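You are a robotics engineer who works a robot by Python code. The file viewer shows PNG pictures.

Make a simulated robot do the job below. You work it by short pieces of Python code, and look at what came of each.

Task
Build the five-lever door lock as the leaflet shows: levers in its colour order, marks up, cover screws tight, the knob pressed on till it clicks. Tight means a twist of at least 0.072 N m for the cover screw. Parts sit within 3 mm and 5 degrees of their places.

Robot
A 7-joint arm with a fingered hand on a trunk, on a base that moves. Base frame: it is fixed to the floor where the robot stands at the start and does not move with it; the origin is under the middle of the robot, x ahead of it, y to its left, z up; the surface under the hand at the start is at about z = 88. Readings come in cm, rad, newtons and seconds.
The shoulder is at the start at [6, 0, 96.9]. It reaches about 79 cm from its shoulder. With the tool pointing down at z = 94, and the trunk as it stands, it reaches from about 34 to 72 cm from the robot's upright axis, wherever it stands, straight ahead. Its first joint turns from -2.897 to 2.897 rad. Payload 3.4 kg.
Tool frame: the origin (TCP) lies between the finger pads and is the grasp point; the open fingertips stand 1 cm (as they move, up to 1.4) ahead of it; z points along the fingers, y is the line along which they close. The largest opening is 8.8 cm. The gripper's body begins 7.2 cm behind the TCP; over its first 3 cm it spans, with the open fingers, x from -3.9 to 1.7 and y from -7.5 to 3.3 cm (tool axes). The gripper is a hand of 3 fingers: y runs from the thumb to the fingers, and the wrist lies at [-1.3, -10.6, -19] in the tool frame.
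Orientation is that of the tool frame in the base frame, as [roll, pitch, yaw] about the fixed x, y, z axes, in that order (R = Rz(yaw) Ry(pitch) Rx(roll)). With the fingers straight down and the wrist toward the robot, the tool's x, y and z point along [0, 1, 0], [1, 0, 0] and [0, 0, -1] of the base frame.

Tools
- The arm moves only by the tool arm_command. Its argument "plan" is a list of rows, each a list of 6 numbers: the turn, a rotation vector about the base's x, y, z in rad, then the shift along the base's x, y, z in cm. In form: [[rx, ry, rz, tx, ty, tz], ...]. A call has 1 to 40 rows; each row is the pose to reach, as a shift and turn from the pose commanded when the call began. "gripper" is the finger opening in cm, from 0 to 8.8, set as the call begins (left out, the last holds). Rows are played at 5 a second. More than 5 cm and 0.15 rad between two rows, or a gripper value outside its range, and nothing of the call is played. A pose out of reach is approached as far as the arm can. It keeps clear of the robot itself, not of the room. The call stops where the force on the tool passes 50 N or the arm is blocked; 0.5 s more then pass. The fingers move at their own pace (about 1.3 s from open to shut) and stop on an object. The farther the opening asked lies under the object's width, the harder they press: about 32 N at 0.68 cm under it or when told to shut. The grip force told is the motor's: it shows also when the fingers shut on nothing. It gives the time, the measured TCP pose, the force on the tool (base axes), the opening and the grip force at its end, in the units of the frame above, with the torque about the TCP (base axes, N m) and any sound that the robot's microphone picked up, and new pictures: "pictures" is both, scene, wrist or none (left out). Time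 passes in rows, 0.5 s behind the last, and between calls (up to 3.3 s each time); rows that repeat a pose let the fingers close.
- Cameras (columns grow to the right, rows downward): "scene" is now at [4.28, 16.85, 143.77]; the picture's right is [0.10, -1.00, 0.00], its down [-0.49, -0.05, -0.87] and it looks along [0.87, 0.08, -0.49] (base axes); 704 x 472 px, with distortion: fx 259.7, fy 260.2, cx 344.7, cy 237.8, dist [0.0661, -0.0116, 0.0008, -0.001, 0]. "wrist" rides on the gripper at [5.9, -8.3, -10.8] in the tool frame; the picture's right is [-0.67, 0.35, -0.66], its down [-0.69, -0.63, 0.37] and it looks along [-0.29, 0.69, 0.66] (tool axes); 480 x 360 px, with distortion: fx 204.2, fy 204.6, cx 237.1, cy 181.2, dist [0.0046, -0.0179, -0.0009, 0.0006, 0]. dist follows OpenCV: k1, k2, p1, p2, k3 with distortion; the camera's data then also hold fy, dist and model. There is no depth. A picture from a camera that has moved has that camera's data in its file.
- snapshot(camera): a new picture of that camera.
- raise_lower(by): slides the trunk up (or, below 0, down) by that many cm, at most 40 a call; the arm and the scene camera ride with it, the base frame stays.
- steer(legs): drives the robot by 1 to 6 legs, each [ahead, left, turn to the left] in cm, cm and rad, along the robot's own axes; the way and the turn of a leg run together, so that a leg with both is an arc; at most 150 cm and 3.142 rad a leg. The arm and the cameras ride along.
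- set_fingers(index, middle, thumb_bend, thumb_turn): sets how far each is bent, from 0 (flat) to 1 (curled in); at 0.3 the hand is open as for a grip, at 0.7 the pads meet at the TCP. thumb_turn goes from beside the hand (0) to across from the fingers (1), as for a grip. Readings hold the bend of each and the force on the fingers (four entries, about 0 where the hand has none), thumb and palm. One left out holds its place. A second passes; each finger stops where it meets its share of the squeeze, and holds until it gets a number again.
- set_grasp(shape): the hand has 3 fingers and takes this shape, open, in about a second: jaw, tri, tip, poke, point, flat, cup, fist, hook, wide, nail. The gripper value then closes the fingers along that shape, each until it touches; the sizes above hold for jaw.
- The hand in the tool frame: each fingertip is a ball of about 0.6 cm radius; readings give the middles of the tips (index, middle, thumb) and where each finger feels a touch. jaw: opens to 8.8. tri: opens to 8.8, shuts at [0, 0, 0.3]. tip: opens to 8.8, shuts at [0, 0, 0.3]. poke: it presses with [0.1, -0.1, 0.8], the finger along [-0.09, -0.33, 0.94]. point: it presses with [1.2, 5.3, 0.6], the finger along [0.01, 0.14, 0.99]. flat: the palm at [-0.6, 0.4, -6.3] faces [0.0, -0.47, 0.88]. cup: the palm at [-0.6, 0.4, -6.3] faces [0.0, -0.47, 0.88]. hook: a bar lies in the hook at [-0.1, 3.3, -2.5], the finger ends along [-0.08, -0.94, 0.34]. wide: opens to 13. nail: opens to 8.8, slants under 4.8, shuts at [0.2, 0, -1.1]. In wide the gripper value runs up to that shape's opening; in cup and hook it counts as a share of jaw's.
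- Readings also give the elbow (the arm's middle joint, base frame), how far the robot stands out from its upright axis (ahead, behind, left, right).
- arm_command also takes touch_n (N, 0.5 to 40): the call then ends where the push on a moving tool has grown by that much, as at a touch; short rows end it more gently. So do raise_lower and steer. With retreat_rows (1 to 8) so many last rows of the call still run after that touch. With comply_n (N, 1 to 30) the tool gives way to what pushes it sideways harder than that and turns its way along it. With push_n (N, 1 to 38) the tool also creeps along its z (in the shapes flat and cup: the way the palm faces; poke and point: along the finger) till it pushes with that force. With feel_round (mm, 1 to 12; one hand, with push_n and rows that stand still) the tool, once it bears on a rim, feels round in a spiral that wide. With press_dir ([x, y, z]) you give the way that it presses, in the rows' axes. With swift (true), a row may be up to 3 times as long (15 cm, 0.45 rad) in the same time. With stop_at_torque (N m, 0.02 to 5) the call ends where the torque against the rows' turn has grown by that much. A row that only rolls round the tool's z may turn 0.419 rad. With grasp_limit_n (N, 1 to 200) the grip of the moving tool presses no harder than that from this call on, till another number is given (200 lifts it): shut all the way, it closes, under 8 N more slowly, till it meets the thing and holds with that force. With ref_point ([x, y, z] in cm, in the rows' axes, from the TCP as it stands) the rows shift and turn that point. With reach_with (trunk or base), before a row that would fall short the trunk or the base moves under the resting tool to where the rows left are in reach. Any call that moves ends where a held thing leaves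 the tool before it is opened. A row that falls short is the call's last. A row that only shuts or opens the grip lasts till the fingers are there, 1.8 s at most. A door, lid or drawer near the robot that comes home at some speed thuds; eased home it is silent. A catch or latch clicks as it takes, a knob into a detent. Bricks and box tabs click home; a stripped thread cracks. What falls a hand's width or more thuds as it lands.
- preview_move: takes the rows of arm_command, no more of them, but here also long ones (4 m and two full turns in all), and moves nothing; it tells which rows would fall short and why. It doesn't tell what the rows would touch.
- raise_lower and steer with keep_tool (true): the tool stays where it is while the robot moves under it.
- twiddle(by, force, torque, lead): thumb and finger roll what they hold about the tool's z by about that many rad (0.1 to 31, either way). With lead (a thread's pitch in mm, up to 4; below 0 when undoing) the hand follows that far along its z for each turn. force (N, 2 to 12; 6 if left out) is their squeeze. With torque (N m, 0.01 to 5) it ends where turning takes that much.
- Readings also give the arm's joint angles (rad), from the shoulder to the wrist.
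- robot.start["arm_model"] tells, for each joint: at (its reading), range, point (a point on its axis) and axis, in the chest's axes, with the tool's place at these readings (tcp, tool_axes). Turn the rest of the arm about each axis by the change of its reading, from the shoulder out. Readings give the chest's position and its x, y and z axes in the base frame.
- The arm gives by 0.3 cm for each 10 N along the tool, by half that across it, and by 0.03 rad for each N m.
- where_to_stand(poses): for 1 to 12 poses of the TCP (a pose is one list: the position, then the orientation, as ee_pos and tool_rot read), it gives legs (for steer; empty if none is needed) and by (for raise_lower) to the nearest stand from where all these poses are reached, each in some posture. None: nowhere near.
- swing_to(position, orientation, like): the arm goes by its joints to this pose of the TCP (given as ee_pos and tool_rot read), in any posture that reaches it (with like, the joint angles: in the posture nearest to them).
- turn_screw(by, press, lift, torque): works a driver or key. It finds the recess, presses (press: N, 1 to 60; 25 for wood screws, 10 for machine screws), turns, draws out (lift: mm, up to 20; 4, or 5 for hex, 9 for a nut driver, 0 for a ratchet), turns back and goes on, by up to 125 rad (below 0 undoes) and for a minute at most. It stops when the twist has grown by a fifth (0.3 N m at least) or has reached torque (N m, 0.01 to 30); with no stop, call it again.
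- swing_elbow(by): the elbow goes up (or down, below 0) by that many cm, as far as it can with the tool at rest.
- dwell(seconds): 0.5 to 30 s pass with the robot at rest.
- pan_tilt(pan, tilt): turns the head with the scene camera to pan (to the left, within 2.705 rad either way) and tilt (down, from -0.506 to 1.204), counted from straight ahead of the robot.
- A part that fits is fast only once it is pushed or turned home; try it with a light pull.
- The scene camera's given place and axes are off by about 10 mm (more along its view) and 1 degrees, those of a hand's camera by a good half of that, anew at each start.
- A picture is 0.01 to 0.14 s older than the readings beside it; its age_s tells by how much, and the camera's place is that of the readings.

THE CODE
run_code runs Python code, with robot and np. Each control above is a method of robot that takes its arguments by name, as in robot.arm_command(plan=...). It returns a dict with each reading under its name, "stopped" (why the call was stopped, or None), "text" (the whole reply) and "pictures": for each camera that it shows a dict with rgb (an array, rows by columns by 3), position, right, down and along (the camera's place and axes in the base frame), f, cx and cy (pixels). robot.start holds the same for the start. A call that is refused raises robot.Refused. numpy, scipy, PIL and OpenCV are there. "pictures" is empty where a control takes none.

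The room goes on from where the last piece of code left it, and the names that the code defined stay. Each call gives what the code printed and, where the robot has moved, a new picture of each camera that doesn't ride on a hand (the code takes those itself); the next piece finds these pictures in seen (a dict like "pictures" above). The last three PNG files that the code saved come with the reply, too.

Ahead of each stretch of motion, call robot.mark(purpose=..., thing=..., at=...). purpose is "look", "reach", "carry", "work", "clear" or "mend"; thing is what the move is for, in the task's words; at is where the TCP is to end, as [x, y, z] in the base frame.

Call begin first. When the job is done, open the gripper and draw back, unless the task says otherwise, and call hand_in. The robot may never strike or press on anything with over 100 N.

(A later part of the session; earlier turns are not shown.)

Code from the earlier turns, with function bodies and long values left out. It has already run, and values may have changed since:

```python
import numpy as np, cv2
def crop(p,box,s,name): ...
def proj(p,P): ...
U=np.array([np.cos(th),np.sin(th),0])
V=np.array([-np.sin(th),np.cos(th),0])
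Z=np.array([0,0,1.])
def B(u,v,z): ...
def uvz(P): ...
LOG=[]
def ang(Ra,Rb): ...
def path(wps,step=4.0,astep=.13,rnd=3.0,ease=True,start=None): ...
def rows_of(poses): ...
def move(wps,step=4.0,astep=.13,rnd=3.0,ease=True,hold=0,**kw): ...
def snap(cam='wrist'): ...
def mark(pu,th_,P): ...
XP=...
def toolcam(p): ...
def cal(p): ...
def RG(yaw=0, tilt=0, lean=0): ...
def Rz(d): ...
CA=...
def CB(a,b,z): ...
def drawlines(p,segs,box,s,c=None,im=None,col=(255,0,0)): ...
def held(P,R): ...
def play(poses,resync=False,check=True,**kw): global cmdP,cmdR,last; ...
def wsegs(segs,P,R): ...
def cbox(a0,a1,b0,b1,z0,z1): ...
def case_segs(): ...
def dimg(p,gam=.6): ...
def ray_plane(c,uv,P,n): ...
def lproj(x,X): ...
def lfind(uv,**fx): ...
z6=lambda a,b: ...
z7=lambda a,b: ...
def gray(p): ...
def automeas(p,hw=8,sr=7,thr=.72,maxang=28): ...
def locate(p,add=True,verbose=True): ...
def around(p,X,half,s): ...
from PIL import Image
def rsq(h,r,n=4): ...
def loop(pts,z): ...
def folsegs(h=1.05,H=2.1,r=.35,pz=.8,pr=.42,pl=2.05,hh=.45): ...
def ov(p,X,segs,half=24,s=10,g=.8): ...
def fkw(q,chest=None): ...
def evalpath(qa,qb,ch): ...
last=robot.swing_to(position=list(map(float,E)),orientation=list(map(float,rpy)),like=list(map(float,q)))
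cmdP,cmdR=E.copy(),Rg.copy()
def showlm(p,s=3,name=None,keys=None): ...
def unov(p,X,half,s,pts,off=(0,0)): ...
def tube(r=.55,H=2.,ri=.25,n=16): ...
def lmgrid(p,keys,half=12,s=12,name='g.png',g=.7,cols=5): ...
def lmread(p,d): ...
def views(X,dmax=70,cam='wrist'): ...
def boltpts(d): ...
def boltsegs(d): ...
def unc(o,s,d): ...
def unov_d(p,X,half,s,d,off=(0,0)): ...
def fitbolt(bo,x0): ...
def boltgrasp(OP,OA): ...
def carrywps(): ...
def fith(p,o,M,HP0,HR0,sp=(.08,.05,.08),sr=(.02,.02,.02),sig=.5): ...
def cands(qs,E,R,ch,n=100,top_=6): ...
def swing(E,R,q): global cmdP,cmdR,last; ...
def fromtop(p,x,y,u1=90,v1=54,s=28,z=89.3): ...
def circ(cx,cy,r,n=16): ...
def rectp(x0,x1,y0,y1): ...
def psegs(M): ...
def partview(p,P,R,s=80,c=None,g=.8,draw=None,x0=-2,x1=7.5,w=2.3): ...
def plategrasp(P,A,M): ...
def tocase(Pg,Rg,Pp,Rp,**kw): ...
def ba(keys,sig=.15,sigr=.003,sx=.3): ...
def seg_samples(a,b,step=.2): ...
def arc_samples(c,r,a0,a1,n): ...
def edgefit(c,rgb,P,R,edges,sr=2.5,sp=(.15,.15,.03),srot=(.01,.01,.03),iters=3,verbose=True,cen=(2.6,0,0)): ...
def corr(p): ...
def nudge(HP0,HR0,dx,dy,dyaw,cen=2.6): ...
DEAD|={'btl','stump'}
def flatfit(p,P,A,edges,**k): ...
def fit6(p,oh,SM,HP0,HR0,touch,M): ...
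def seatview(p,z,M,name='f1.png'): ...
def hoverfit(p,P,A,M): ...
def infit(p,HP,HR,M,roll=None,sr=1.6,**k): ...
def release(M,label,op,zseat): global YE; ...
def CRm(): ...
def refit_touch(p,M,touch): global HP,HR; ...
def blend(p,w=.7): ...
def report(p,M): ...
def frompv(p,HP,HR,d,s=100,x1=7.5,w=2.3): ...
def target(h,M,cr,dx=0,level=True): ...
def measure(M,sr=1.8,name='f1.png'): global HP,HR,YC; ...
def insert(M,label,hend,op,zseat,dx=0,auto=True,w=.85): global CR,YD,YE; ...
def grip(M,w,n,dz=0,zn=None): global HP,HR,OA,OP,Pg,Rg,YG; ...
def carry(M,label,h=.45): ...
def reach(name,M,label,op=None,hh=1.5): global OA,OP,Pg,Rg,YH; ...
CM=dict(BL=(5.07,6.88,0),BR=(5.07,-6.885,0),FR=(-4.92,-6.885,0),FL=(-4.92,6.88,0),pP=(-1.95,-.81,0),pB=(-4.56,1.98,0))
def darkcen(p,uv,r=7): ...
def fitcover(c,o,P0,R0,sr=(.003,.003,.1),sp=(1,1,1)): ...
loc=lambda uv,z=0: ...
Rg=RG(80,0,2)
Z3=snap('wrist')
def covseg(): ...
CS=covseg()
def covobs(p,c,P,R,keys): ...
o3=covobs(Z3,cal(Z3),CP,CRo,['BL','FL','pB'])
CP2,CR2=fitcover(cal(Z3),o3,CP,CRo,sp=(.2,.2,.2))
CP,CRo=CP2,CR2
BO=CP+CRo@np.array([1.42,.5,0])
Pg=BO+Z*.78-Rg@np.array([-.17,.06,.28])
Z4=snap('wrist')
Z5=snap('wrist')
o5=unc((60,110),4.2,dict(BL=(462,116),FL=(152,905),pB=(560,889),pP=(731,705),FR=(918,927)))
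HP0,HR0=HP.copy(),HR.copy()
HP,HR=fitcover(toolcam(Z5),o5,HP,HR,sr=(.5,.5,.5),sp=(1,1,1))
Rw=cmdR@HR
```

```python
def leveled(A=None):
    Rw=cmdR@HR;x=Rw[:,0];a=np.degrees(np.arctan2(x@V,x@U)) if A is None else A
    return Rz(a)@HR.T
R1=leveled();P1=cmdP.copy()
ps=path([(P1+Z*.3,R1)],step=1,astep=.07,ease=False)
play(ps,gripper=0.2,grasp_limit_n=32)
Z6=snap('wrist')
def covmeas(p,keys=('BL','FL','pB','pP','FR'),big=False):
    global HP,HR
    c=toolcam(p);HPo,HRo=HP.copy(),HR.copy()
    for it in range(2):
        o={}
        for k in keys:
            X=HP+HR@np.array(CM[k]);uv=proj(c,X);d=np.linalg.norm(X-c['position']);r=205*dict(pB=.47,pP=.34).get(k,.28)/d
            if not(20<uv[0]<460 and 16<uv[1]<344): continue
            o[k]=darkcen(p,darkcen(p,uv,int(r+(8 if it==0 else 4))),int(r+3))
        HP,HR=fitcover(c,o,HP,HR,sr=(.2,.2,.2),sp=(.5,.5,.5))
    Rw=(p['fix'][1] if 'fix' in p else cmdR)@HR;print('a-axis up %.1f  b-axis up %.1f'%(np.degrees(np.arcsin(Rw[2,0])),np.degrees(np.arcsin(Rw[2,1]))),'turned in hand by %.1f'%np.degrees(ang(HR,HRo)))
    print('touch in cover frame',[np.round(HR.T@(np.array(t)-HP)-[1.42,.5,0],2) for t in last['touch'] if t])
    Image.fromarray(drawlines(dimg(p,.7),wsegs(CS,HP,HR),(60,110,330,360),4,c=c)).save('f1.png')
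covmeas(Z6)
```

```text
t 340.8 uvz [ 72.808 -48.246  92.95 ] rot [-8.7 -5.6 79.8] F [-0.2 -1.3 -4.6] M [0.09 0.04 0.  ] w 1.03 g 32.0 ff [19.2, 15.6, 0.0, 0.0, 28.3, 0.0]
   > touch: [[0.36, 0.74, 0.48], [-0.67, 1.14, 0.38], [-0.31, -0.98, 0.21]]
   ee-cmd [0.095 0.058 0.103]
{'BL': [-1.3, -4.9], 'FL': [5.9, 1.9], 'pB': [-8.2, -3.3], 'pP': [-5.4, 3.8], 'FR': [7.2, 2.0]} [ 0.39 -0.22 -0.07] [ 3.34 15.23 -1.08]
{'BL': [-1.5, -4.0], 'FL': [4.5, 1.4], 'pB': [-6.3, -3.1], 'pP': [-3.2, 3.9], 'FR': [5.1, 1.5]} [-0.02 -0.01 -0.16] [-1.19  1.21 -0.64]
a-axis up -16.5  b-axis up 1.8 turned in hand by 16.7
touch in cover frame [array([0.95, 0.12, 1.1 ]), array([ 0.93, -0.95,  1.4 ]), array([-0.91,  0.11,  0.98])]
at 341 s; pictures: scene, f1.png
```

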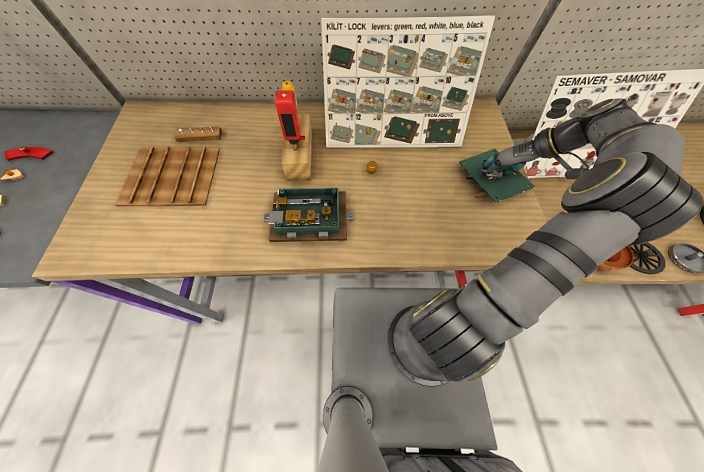

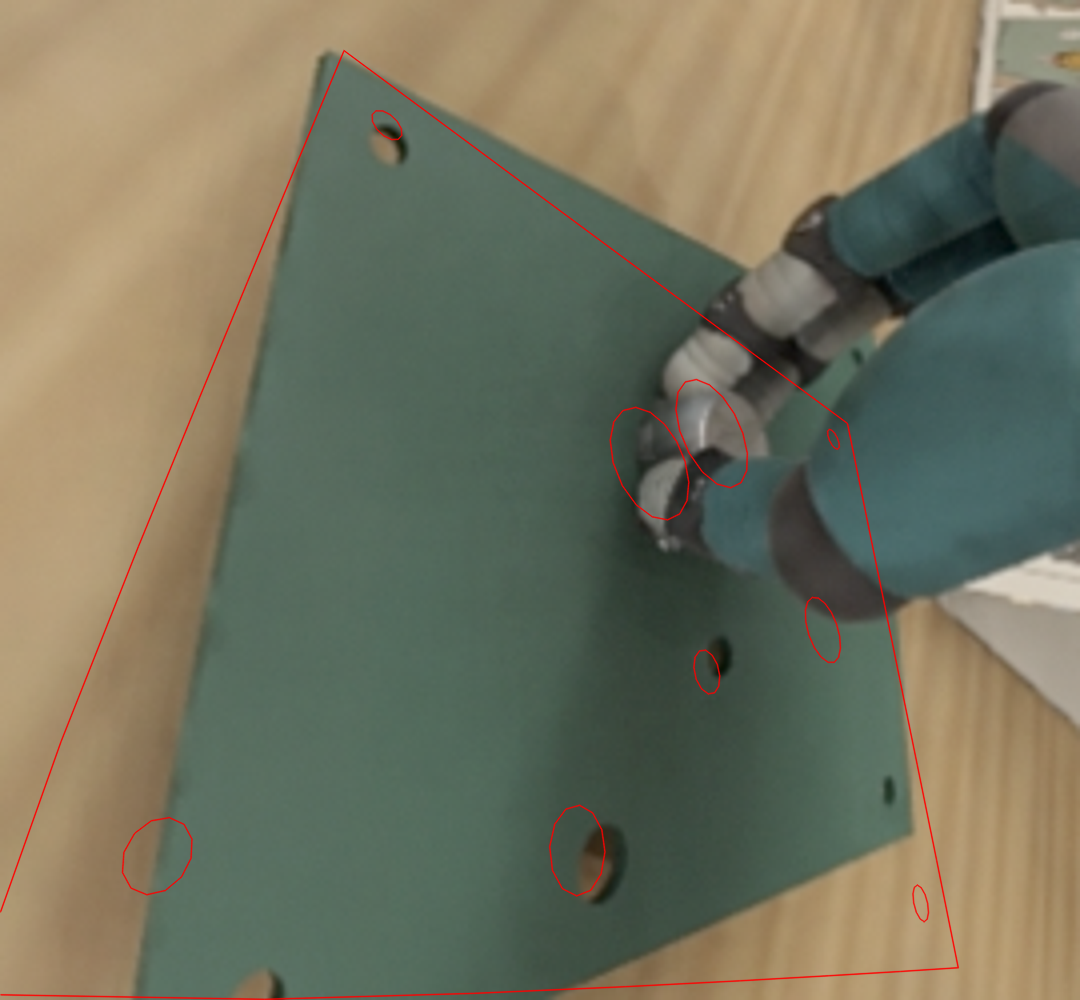

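```python
import inspect
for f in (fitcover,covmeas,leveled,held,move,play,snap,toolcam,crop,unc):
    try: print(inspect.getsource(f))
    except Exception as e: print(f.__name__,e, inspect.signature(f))
print(CM,CS)
print(HP0,HR0)
Z7=snap('wrist'); Z7['fix']=Z7['cmd']
from PIL import Image
Image.fromarray(Z7['rgb']).resize((1440,1080),Image.LANCZOS).save('a.png')
S7=snap('scene')
Image.fromarray(S7['rgb']).resize((1408,944),Image.LANCZOS).save('b.png')
print(last['text'])
```

```text
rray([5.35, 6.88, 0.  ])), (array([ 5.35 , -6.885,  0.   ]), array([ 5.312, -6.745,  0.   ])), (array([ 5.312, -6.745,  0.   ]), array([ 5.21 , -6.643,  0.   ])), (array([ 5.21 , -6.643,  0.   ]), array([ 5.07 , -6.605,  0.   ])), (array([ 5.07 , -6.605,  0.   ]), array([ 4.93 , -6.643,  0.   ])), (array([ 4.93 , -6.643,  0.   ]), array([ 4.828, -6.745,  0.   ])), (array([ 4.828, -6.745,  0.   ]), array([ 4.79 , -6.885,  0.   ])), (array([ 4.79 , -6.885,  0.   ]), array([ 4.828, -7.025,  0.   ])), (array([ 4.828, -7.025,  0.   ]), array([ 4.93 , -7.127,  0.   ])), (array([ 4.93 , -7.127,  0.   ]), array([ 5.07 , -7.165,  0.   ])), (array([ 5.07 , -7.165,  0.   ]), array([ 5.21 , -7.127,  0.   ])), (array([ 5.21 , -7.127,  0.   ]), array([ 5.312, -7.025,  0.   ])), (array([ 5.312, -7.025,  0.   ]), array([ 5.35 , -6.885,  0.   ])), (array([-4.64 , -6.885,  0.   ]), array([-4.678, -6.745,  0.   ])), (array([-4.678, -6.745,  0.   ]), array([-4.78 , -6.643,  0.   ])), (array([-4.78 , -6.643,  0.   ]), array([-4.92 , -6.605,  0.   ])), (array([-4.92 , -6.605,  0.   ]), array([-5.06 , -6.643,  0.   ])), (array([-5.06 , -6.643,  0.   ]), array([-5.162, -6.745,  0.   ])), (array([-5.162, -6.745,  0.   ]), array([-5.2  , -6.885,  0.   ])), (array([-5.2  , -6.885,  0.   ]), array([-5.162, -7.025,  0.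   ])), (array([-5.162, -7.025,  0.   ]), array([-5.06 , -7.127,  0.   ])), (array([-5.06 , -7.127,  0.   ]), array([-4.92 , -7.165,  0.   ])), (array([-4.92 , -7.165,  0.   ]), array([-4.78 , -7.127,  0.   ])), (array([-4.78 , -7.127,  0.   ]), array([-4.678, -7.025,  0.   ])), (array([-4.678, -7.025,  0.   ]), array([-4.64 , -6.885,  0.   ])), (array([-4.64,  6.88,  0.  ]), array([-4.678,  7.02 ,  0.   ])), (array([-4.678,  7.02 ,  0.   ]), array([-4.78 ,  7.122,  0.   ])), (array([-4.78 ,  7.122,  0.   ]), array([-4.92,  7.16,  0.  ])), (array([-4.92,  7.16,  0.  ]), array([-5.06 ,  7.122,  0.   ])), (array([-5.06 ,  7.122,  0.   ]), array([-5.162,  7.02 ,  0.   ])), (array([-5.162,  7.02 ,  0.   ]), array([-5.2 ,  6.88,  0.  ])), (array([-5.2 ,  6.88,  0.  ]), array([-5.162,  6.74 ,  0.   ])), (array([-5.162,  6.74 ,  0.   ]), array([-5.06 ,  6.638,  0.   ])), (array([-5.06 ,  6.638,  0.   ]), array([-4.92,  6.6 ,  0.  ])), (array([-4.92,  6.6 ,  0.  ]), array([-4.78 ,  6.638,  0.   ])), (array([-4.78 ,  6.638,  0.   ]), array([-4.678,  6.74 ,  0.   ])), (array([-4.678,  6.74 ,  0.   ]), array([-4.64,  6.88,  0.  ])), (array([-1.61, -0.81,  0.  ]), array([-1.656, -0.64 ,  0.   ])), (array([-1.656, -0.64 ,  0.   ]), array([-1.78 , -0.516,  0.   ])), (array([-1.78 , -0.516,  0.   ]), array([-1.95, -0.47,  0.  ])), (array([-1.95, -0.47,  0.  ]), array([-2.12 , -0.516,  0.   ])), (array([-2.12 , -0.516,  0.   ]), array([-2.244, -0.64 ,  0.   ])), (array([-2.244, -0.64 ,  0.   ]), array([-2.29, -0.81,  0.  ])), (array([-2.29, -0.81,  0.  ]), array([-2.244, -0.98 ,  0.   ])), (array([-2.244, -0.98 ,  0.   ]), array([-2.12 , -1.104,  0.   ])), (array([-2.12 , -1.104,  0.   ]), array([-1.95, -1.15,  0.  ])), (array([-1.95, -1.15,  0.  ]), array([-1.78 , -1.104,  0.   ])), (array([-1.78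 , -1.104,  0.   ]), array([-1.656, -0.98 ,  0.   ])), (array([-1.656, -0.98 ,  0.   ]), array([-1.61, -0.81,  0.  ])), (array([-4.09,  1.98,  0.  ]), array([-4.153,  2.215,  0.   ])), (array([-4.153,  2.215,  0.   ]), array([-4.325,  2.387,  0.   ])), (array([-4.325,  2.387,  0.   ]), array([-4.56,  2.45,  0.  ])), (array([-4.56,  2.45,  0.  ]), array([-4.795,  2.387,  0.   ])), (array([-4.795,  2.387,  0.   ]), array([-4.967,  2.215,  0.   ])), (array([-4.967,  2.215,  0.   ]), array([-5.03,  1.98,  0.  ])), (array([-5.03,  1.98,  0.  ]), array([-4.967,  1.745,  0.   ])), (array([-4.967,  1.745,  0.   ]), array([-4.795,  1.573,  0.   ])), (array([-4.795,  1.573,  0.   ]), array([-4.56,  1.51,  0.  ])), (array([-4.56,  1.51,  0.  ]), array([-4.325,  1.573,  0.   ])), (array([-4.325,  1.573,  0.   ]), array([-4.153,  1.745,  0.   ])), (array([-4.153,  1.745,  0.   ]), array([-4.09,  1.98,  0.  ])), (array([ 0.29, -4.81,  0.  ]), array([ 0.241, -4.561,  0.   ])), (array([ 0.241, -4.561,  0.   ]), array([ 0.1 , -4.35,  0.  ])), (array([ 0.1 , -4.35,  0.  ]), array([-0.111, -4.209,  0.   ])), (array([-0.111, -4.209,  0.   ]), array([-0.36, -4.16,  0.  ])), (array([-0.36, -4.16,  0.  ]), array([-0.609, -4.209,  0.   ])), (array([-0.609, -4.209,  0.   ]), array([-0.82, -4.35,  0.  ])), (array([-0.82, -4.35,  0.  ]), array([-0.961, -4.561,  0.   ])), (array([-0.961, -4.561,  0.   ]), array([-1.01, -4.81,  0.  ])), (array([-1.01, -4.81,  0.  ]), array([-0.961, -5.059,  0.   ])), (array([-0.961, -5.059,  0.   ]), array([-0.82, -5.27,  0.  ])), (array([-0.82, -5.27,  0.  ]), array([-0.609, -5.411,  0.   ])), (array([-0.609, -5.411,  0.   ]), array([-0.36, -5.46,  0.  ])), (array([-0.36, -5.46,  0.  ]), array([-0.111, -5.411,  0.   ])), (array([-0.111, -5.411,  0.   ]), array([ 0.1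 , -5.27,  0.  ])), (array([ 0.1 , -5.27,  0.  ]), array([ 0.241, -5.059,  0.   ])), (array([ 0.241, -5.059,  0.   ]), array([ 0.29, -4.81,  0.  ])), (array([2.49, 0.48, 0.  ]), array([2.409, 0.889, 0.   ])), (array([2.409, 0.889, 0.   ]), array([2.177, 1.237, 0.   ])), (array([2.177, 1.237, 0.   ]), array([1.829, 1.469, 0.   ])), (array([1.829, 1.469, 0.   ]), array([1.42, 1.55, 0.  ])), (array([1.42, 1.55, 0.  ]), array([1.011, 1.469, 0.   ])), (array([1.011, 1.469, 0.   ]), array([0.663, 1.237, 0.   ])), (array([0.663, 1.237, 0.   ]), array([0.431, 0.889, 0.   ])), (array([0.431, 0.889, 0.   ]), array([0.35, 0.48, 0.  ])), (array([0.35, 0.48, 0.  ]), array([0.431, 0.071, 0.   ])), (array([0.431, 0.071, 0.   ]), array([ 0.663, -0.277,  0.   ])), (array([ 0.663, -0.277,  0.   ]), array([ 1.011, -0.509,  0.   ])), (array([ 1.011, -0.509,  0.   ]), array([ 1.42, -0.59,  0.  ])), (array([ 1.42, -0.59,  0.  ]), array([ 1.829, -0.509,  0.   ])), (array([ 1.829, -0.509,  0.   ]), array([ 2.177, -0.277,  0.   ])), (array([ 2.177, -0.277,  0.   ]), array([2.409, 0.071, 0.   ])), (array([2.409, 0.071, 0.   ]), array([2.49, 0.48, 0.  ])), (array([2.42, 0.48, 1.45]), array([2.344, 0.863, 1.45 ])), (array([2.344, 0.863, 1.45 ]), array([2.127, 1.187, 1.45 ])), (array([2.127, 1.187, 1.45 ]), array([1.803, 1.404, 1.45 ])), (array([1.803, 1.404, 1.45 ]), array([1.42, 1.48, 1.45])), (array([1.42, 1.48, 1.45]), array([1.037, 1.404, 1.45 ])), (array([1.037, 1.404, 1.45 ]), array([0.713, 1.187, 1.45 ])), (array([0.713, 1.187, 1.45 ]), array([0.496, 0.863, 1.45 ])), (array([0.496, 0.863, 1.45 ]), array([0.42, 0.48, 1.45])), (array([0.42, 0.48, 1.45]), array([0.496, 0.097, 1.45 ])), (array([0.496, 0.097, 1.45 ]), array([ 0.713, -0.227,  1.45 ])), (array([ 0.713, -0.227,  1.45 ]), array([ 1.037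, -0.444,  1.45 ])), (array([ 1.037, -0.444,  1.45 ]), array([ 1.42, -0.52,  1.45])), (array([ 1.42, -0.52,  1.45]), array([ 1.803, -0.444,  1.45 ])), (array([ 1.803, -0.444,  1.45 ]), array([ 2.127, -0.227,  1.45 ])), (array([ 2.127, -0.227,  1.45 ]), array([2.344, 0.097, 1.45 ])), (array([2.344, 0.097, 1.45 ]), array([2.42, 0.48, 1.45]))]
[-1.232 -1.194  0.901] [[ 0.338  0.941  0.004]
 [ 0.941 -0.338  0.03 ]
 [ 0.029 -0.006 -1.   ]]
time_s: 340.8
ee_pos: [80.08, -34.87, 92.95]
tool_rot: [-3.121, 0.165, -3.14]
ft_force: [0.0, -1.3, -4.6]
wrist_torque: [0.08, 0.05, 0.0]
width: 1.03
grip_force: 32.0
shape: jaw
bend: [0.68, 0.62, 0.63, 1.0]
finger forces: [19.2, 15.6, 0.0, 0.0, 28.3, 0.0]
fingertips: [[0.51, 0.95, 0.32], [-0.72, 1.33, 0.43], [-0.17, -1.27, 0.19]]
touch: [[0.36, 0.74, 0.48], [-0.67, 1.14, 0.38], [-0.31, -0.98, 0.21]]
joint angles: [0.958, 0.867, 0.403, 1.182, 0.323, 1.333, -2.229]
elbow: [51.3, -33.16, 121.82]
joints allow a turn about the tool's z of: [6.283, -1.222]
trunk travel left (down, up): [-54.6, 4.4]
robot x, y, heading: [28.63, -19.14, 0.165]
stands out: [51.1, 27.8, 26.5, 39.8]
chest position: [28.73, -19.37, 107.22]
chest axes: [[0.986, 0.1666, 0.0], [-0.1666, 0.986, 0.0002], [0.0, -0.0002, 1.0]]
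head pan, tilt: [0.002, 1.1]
at 341 s; pictures: a.png, b.png
```

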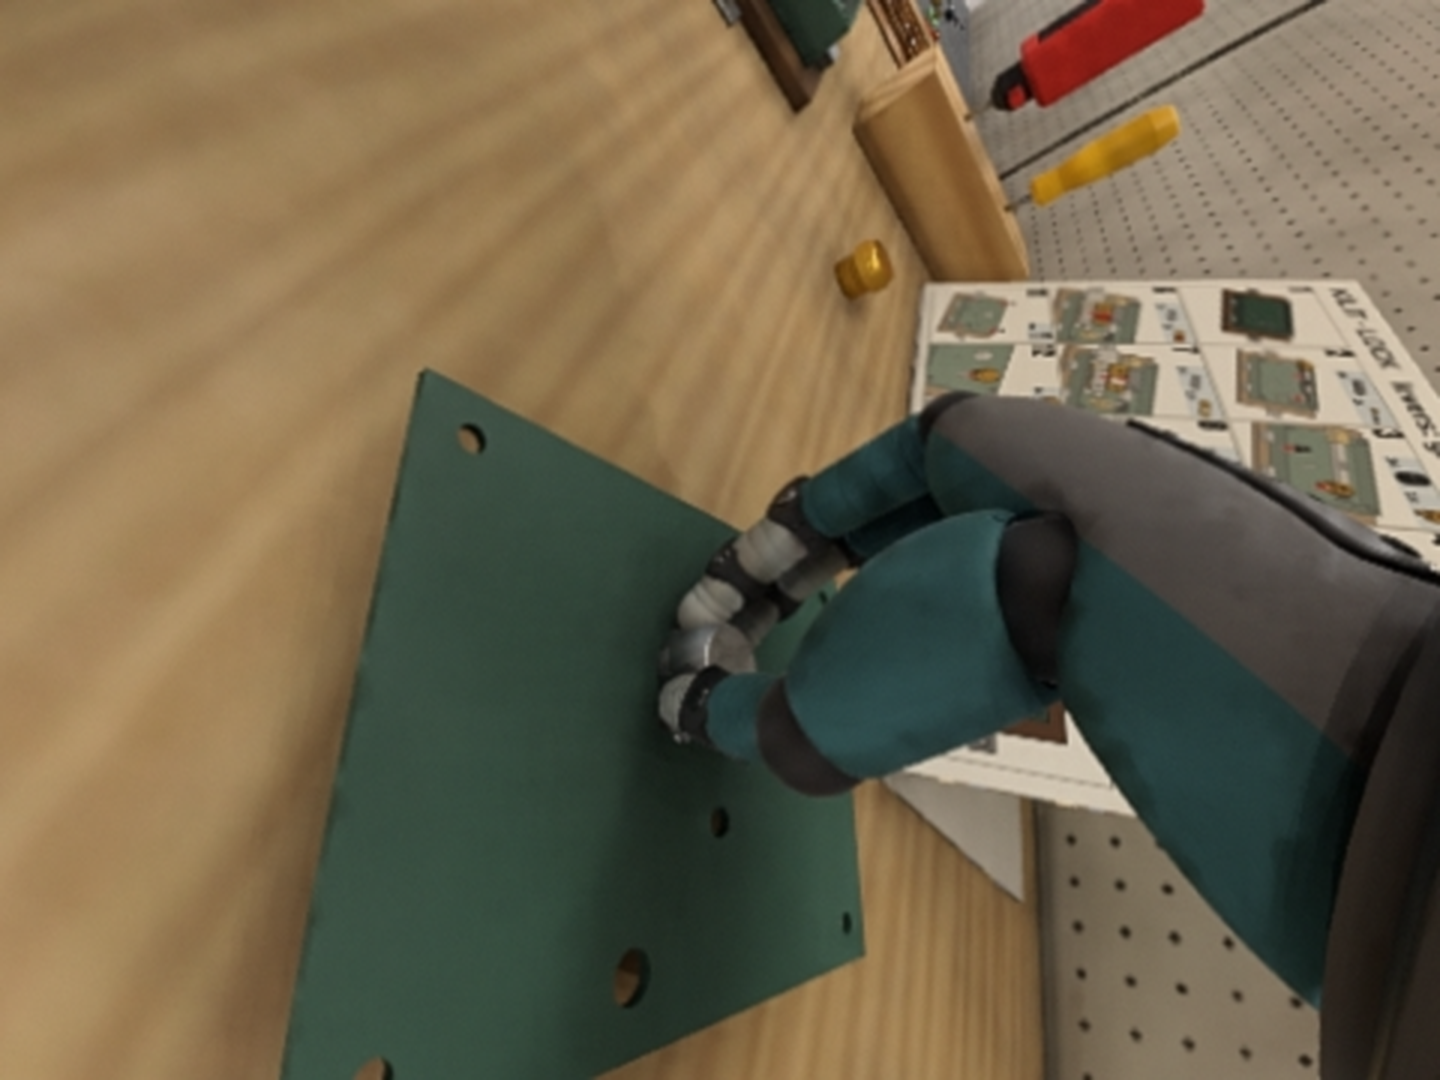

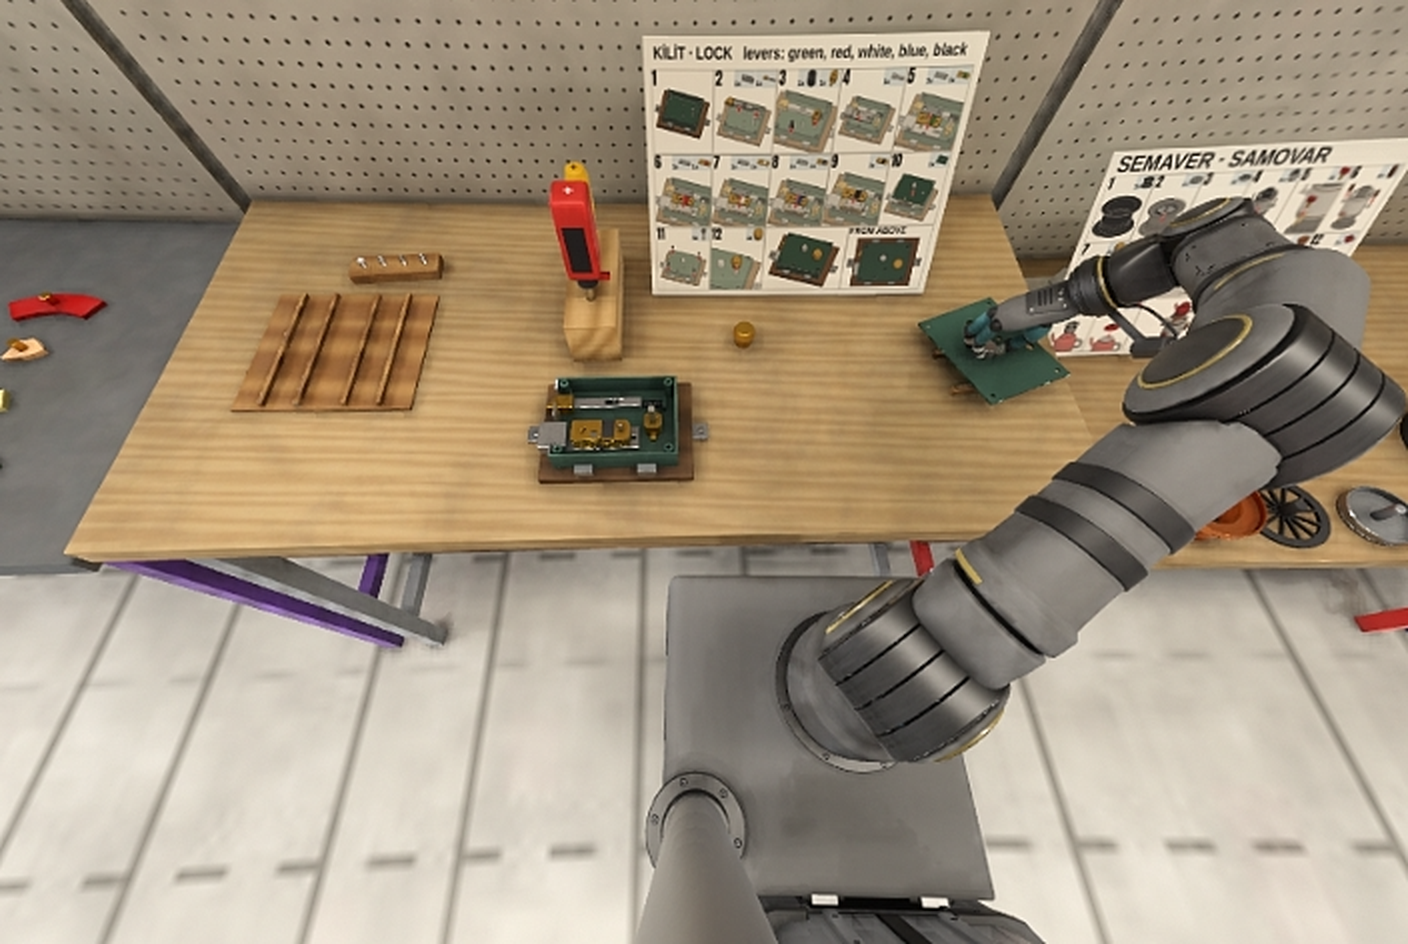

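```python
print({k:np.round(v,2) for k,v in CM.items()})
o={'BL':(471/3-.33,439/3-.33),'pP':(719/3-.33,822/3-.33),'pB':(631/3-.33,977/3-.33),'FR':(846/3-.33,922/3-.33),'BR':(824/3-.33,598/3-.33)}
r=fitcover(toolcam(Z7),{k:np.array(v) for k,v in o.items()},HP0,HR0,sr=(.5,.5,.5))
print(r)
```

```text
{'BL': array([5.07, 6.88, 0.  ]), 'BR': array([ 5.07, -6.88,  0.  ]), 'FR': array([-4.92, -6.88,  0.  ]), 'FL': array([-4.92,  6.88,  0.  ]), 'pP': array([-1.95, -0.81,  0.  ]), 'pB': array([-4.56,  1.98,  0.  ])}
{'BL': [-0.1, -0.0], 'pP': [0.1, 0.2], 'pB': [0.0, -0.2], 'FR': [-0.1, 0.1], 'BR': [-0.0, -0.1]} [-0.27  0.15  0.51] [10.79 -6.24 13.05]
(array([-1.503, -1.046,  1.416]), array([[ 0.529,  0.822, -0.211],
       [ 0.842, -0.539,  0.015],
       [-0.101, -0.186, -0.977]]))
at 341 s; pictures: none, as the robot has not moved
```

```python
HP,HR=r
Rw=cmdR@HR
print('a up %.1f b up %.1f'%(np.degrees(np.arcsin(Rw[2,0])),np.degrees(np.arcsin(Rw[2,1]))),'yaw',np.degrees(np.arctan2(Rw[:,0]@V,Rw[:,0]@U)))
for n,(a,b) in dict(BL=(6.03,7.92),BR=(6.03,-7.92),FR=(-5.9,-7.92),FL=(-5.9,7.92)).items(): print(n,uvz(cmdP+cmdR@(HP+HR@np.array([a,b,-.3]))))
print('touch in cover frame',[np.round(HR.T@(np.array(t)-HP)-[1.42,.5,0],2) for t in last['touch'] if t])
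print('tips in cover frame',[np.round(HR.T@(np.array(t)-HP)-[1.42,.5,0],2) for t in last['fingertips'] if t])
print('tool axes in cover frame',np.round(HR,2))
print('tool axes uv', [uvz(cmdR[:,i]) for i in range(3)])
Image.fromarray(drawlines(dimg(Z7,.7),wsegs(CS,HP,HR),(60,110,330,360),4,c=toolcam(Z7))).save('f1.png')
Image.fromarray(dimg(Z7,.7)[180:260,200:290]).resize((1080,960),Image.LANCZOS).save('f2.png')
for c,R,l in LOG[-7:]:
    print(l['time_s'],uvz(c),l['ft_force'],l['wrist_torque'],l['width'],l['grip_force'],l['finger forces'],l['fingertips'],l['touch'] if 'touch' in l else None)
```

```text
a up -0.2 b up 3.3 yaw 112.24152474627769
BL [ 64.592 -47.079  91.864]
BR [ 79.229 -41.096  90.939]
FR [ 83.745 -52.138  90.97 ]
FL [ 69.107 -58.121  91.895]
touch in cover frame [array([1.16, 0.24, 0.55]), array([ 0.97, -0.8 ,  0.87]), array([-0.61,  0.67,  0.93])]
tips in cover frame [array([1.44, 0.28, 0.68]), array([ 1.1 , -0.95,  0.83]), array([-0.78,  0.94,  0.91])]
tool axes in cover frame [[ 0.53  0.82 -0.21]
 [ 0.84 -0.54  0.01]
 [-0.1  -0.19 -0.98]]
tool axes uv [array([-0.971,  0.174, -0.164]), array([ 0.18 ,  0.984, -0.019]), array([ 0.158, -0.048, -0.986])]
Traceback (most recent call last):
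  File "code195", line 10, in <module>
    Image.fromarray(dimg(Z7,.7)[180:260,200:290]).resize((1080,960),Image.LANCZOS).save('f2.png')
                    ~~~~~~~~~~~^^^^^^^^^^^^^^^^^
KeyError: (slice(180, 260, None), slice(200, 290, None))
at 341 s; pictures: f1.png
```

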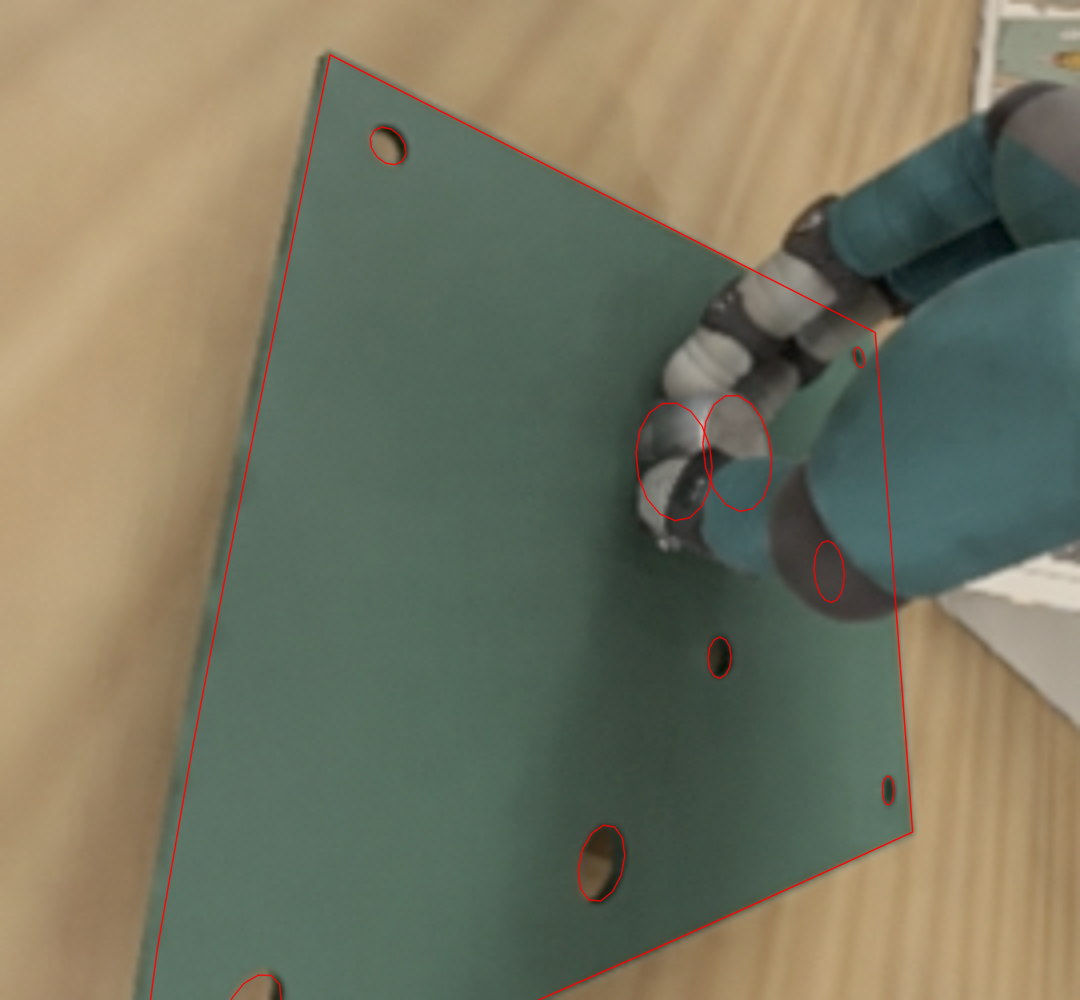

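```python
def cw(u,v,z,A): return held(B(u,v,z),Rz(A))
O=uvz(cmdP+cmdR@HP);print(O)
wps=[cw(O[0]-.5,O[1]+1,96,110),cw(70,-30,98,70),cw(66,-10,98,20),held(CB(0,0,97.6),Rz(CA)),held(CB(0,0,96.2),Rz(CA))]
ps=path(wps,2.6,.085,3.0,True);print(len(ps))
pv=robot.preview_move(plan=rows_of(ps));print(pv['text'])
print(DEAD, list(XP.keys()))
```

```text
[ 74.209 -49.661  91.717]
28
every row is in reach
fingertips at the last pose, as now bent (base frame): [[64.4, 13.8, 97.0], [64.4, 12.6, 97.1], [62.1, 14.0, 97.2]]
{'ltipt', 'stump', 'fol', 'ltipb', 'btl'} ['bBL', 'bBR', 'bFR', 'pinL', 'pinP', 'post', 'tabR', 'fol', 'stFLt', 'stFRt', 'stFLb', 'stFRb', 'leafBL', 'bdFR', 'bFL', 'pinB', 'tabL', 'rkFR', 'rkBR', 's1', 's2', 's3', 'bdBL', 'lf0', 'lf1', 'lf3', 'lf4', 'lf5', 'lf9', 'lf11', 'lf13', 'lf14', 'lf15', 'lf16', 'lf17', 'lf18', 'lf19', 'lf20', 'lf21', 'lf22', 'lf23', 'lf24', 'lf25', 'lf26', 'lf27', 'lf28', 'lf29', 'lf31', 'lf32', 'lf33', 'lf34', 'lf35', 'lf36', 'lf37', 'lf38', 'lf39', 'lf40', 'lf42', 'blkFRb', 'blkFRt', 'blkBRt', 'blkBRb', 'ltipb', 'ltipt', 'wMa', 'wMb', 'wMc', 'wMd', 'wFa', 'wFb', 'wFc', 'wFd', 'wBa', 'wBb', 'stump', 'c1a', 'c1b', 'c1c', 'c2a', 'c2b', 'c2c', 'bdFL', 'caseFR', 'btl']
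at 341 s; pictures: scene
```

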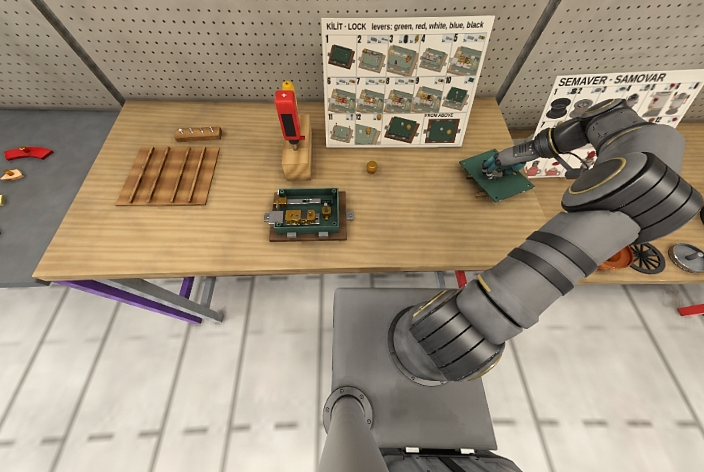

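```python
mark('carry','cover',held(CB(0,0,93.13),Rz(CA))[0])
move([cw(O[0]-.5,O[1]+1,95.5,110)],step=1.6,astep=.06)
Z8=snap('wrist');Z8['fix']=Z8['cmd'];covmeas(Z8)
print(last['finger forces'],last['fingertips'])
```

```text
t 342.3 uvz [ 72.232 -47.423  96.78 ] rot [-9.8 -8.8 76.9] F [-0.2  0.8 -0.1] M [-0.05  0.03  0.01] w 0.98 g 31.9 ff [0.1, 0.0, 0.1, 0.0, 0.0, 0.1]
   ee-cmd [ 0.024 -0.152  0.198]
{'BL': [-0.1, 0.6], 'pB': [-0.5, 1.1], 'pP': [1.3, -2.9], 'FR': [-0.8, 1.0]} [-0.23  0.45 -0.06] [-1.36  4.23 -1.57]
{'BL': [0.0, 0.4], 'pB': [-0.4, 0.9], 'pP': [0.8, -2.1], 'FR': [-0.5, 0.6]} [-0.02  0.12 -0.2 ] [-3.32 -2.76  0.09]
a-axis up -1.5  b-axis up -4.7 turned in hand by 5.1
Traceback (most recent call last):
  File "code197", line 3, in <module>
    Z8=snap('wrist');Z8['fix']=Z8['cmd'];covmeas(Z8)
                                         ~~~~~~~^^^^
  File "code192", line 19, in covmeas
    print('touch in cover frame',[np.round(HR.T@(np.array(t)-HP)-[1.42,.5,0],2) for t in last['touch'] if t])
                                                                                         ~~~~^^^^^^^^^
KeyError: 'touch'
at 343 s; pictures: scene
```

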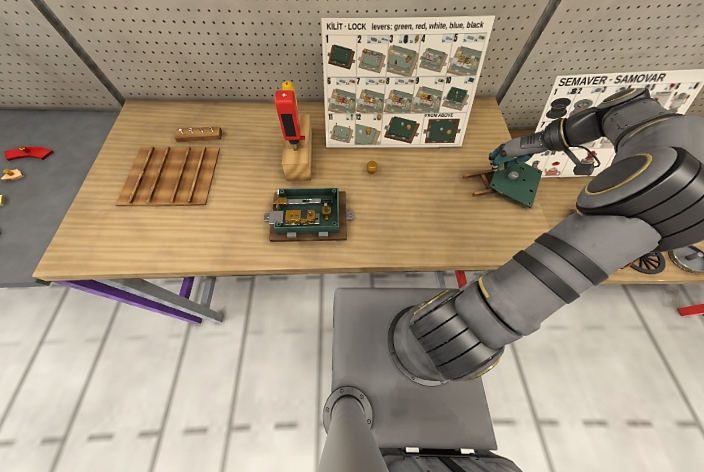

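```python
print(last['text'])
S8=snap('scene')
Image.fromarray(Z8['rgb']).resize((1440,1080),Image.LANCZOS).save('a.png')
Image.fromarray(S8['rgb'][120:240,440:600]).resize((1440,1080),Image.LANCZOS).save('b.png')
Z9=snap('wrist');Z9['fix']=Z9['cmd']
Image.fromarray(Z9['rgb']).resize((1440,1080),Image.LANCZOS).save('c.png')
```

```text
time_s: 342.3
ee_pos: [79.37, -34.16, 96.78]
tool_rot: [3.129, 0.212, 3.091]
ft_force: [-0.3, 0.8, -0.1]
wrist_torque: [-0.05, 0.02, 0.01]
width: 0.98
grip_force: 31.9
shape: jaw
bend: [0.71, 0.71, 0.68, 0.99]
finger forces: [0.1, 0.0, 0.1, 0.0, 0.0, 0.1]
fingertips: [[0.43, 0.62, 0.06], [-1.17, 0.61, 0.04], [0.7, 0.18, -0.37]]
joint angles: [1.021, 0.738, 0.442, 1.297, 0.396, 1.312, -2.224]
elbow: [48.94, -32.08, 124.28]
joints allow a turn about the tool's z of: [1.745, -1.396]
trunk travel left (down, up): [-54.6, 4.4]
robot x, y, heading: [28.63, -19.14, 0.165]
stands out: [50.2, 27.8, 26.5, 39.0]
chest position: [28.73, -19.37, 107.23]
chest axes: [[0.986, 0.1666, 0.0], [-0.1666, 0.986, 0.0002], [0.0, -0.0002, 1.0]]
head pan, tilt: [0.002, 1.1]
at 343 s; pictures: a.png, b.png, c.png
```

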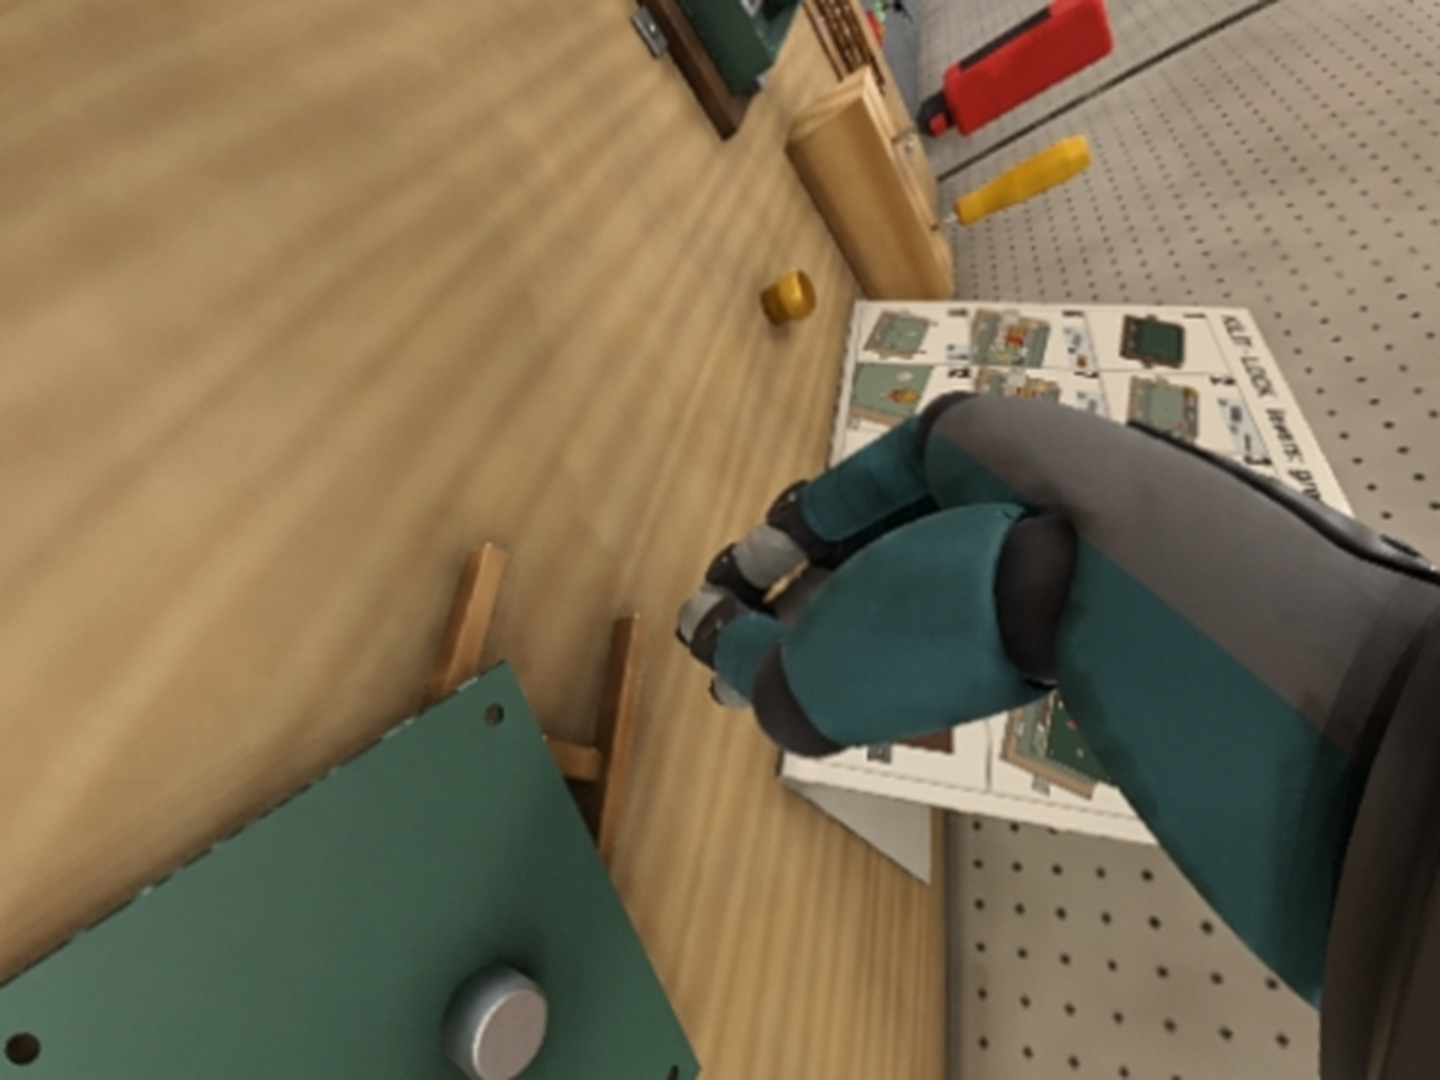

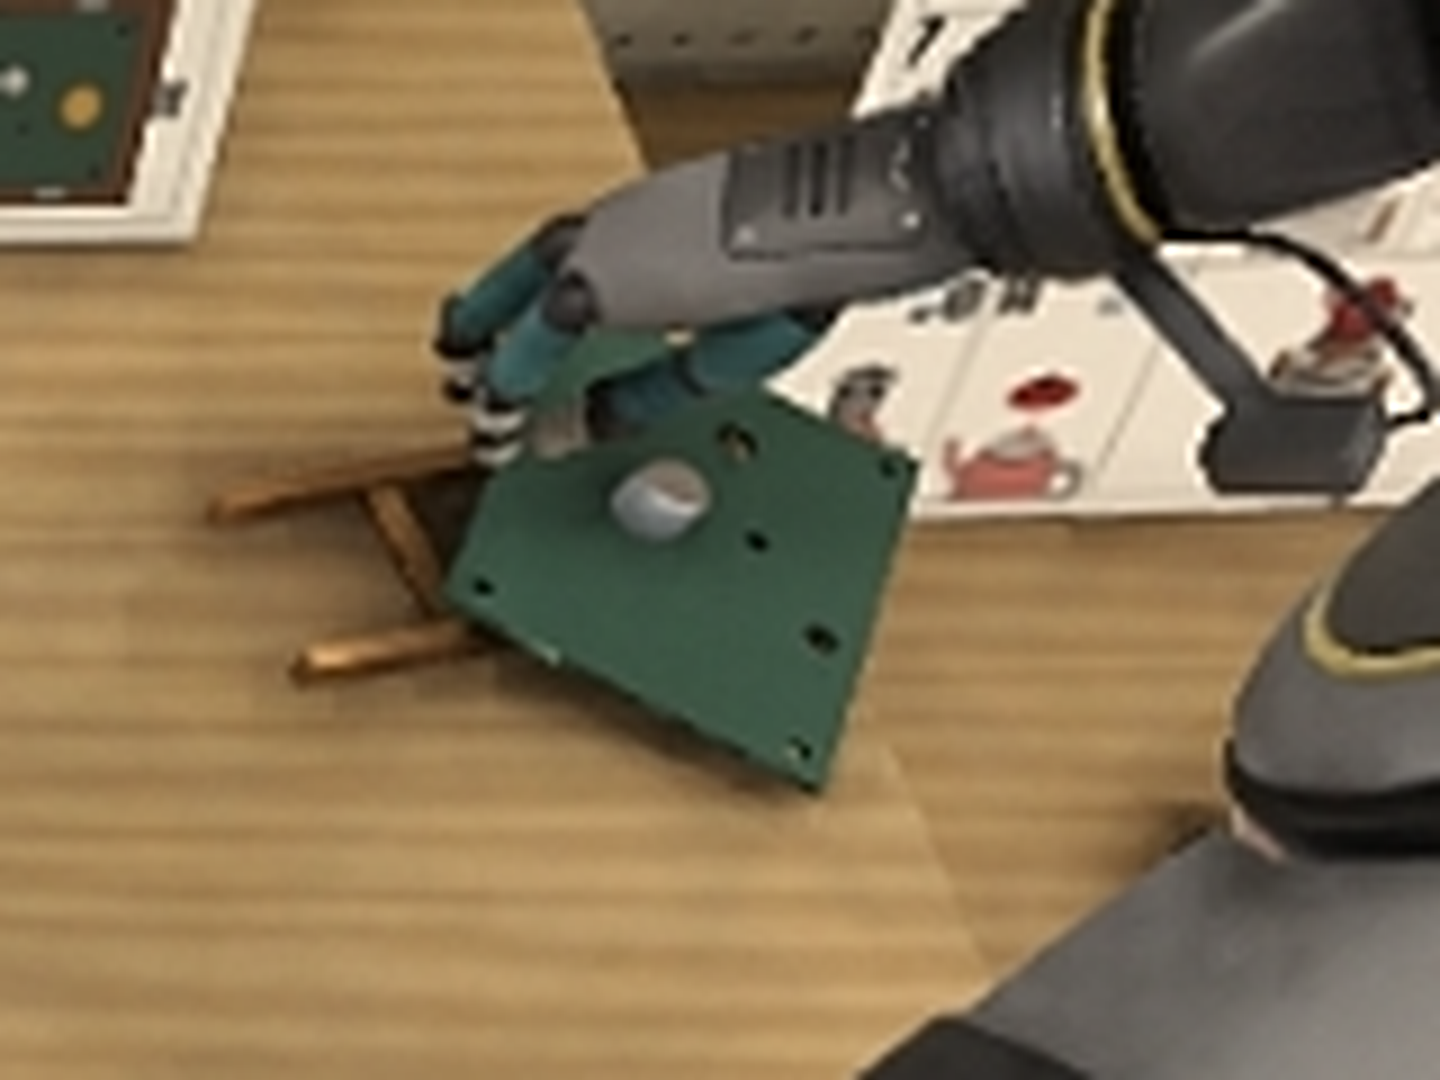

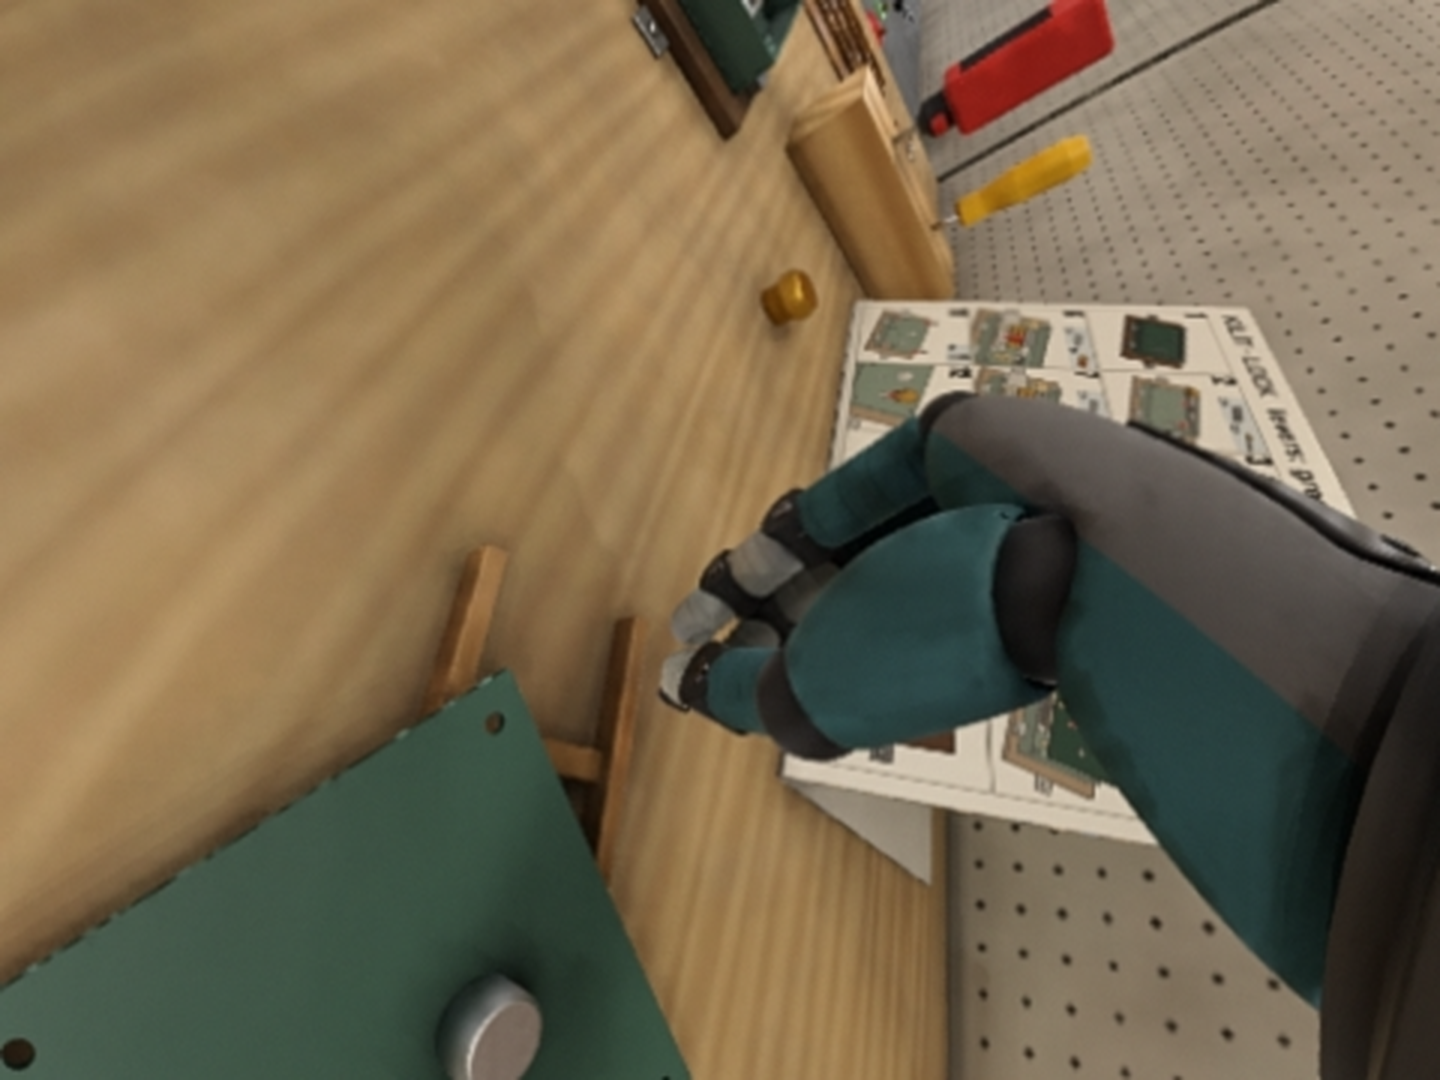

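```python
S9=snap('scene');ZA=snap('wrist');ZA['fix']=ZA['cmd']
Image.fromarray(S9['rgb'][140:230,455:575]).resize((1440,1080),Image.BICUBIC).save('b.png')
Image.fromarray(ZA['rgb']).resize((1440,1080),Image.LANCZOS).save('c.png')
```

```text
at 343 s; pictures: b.png, c.png
```

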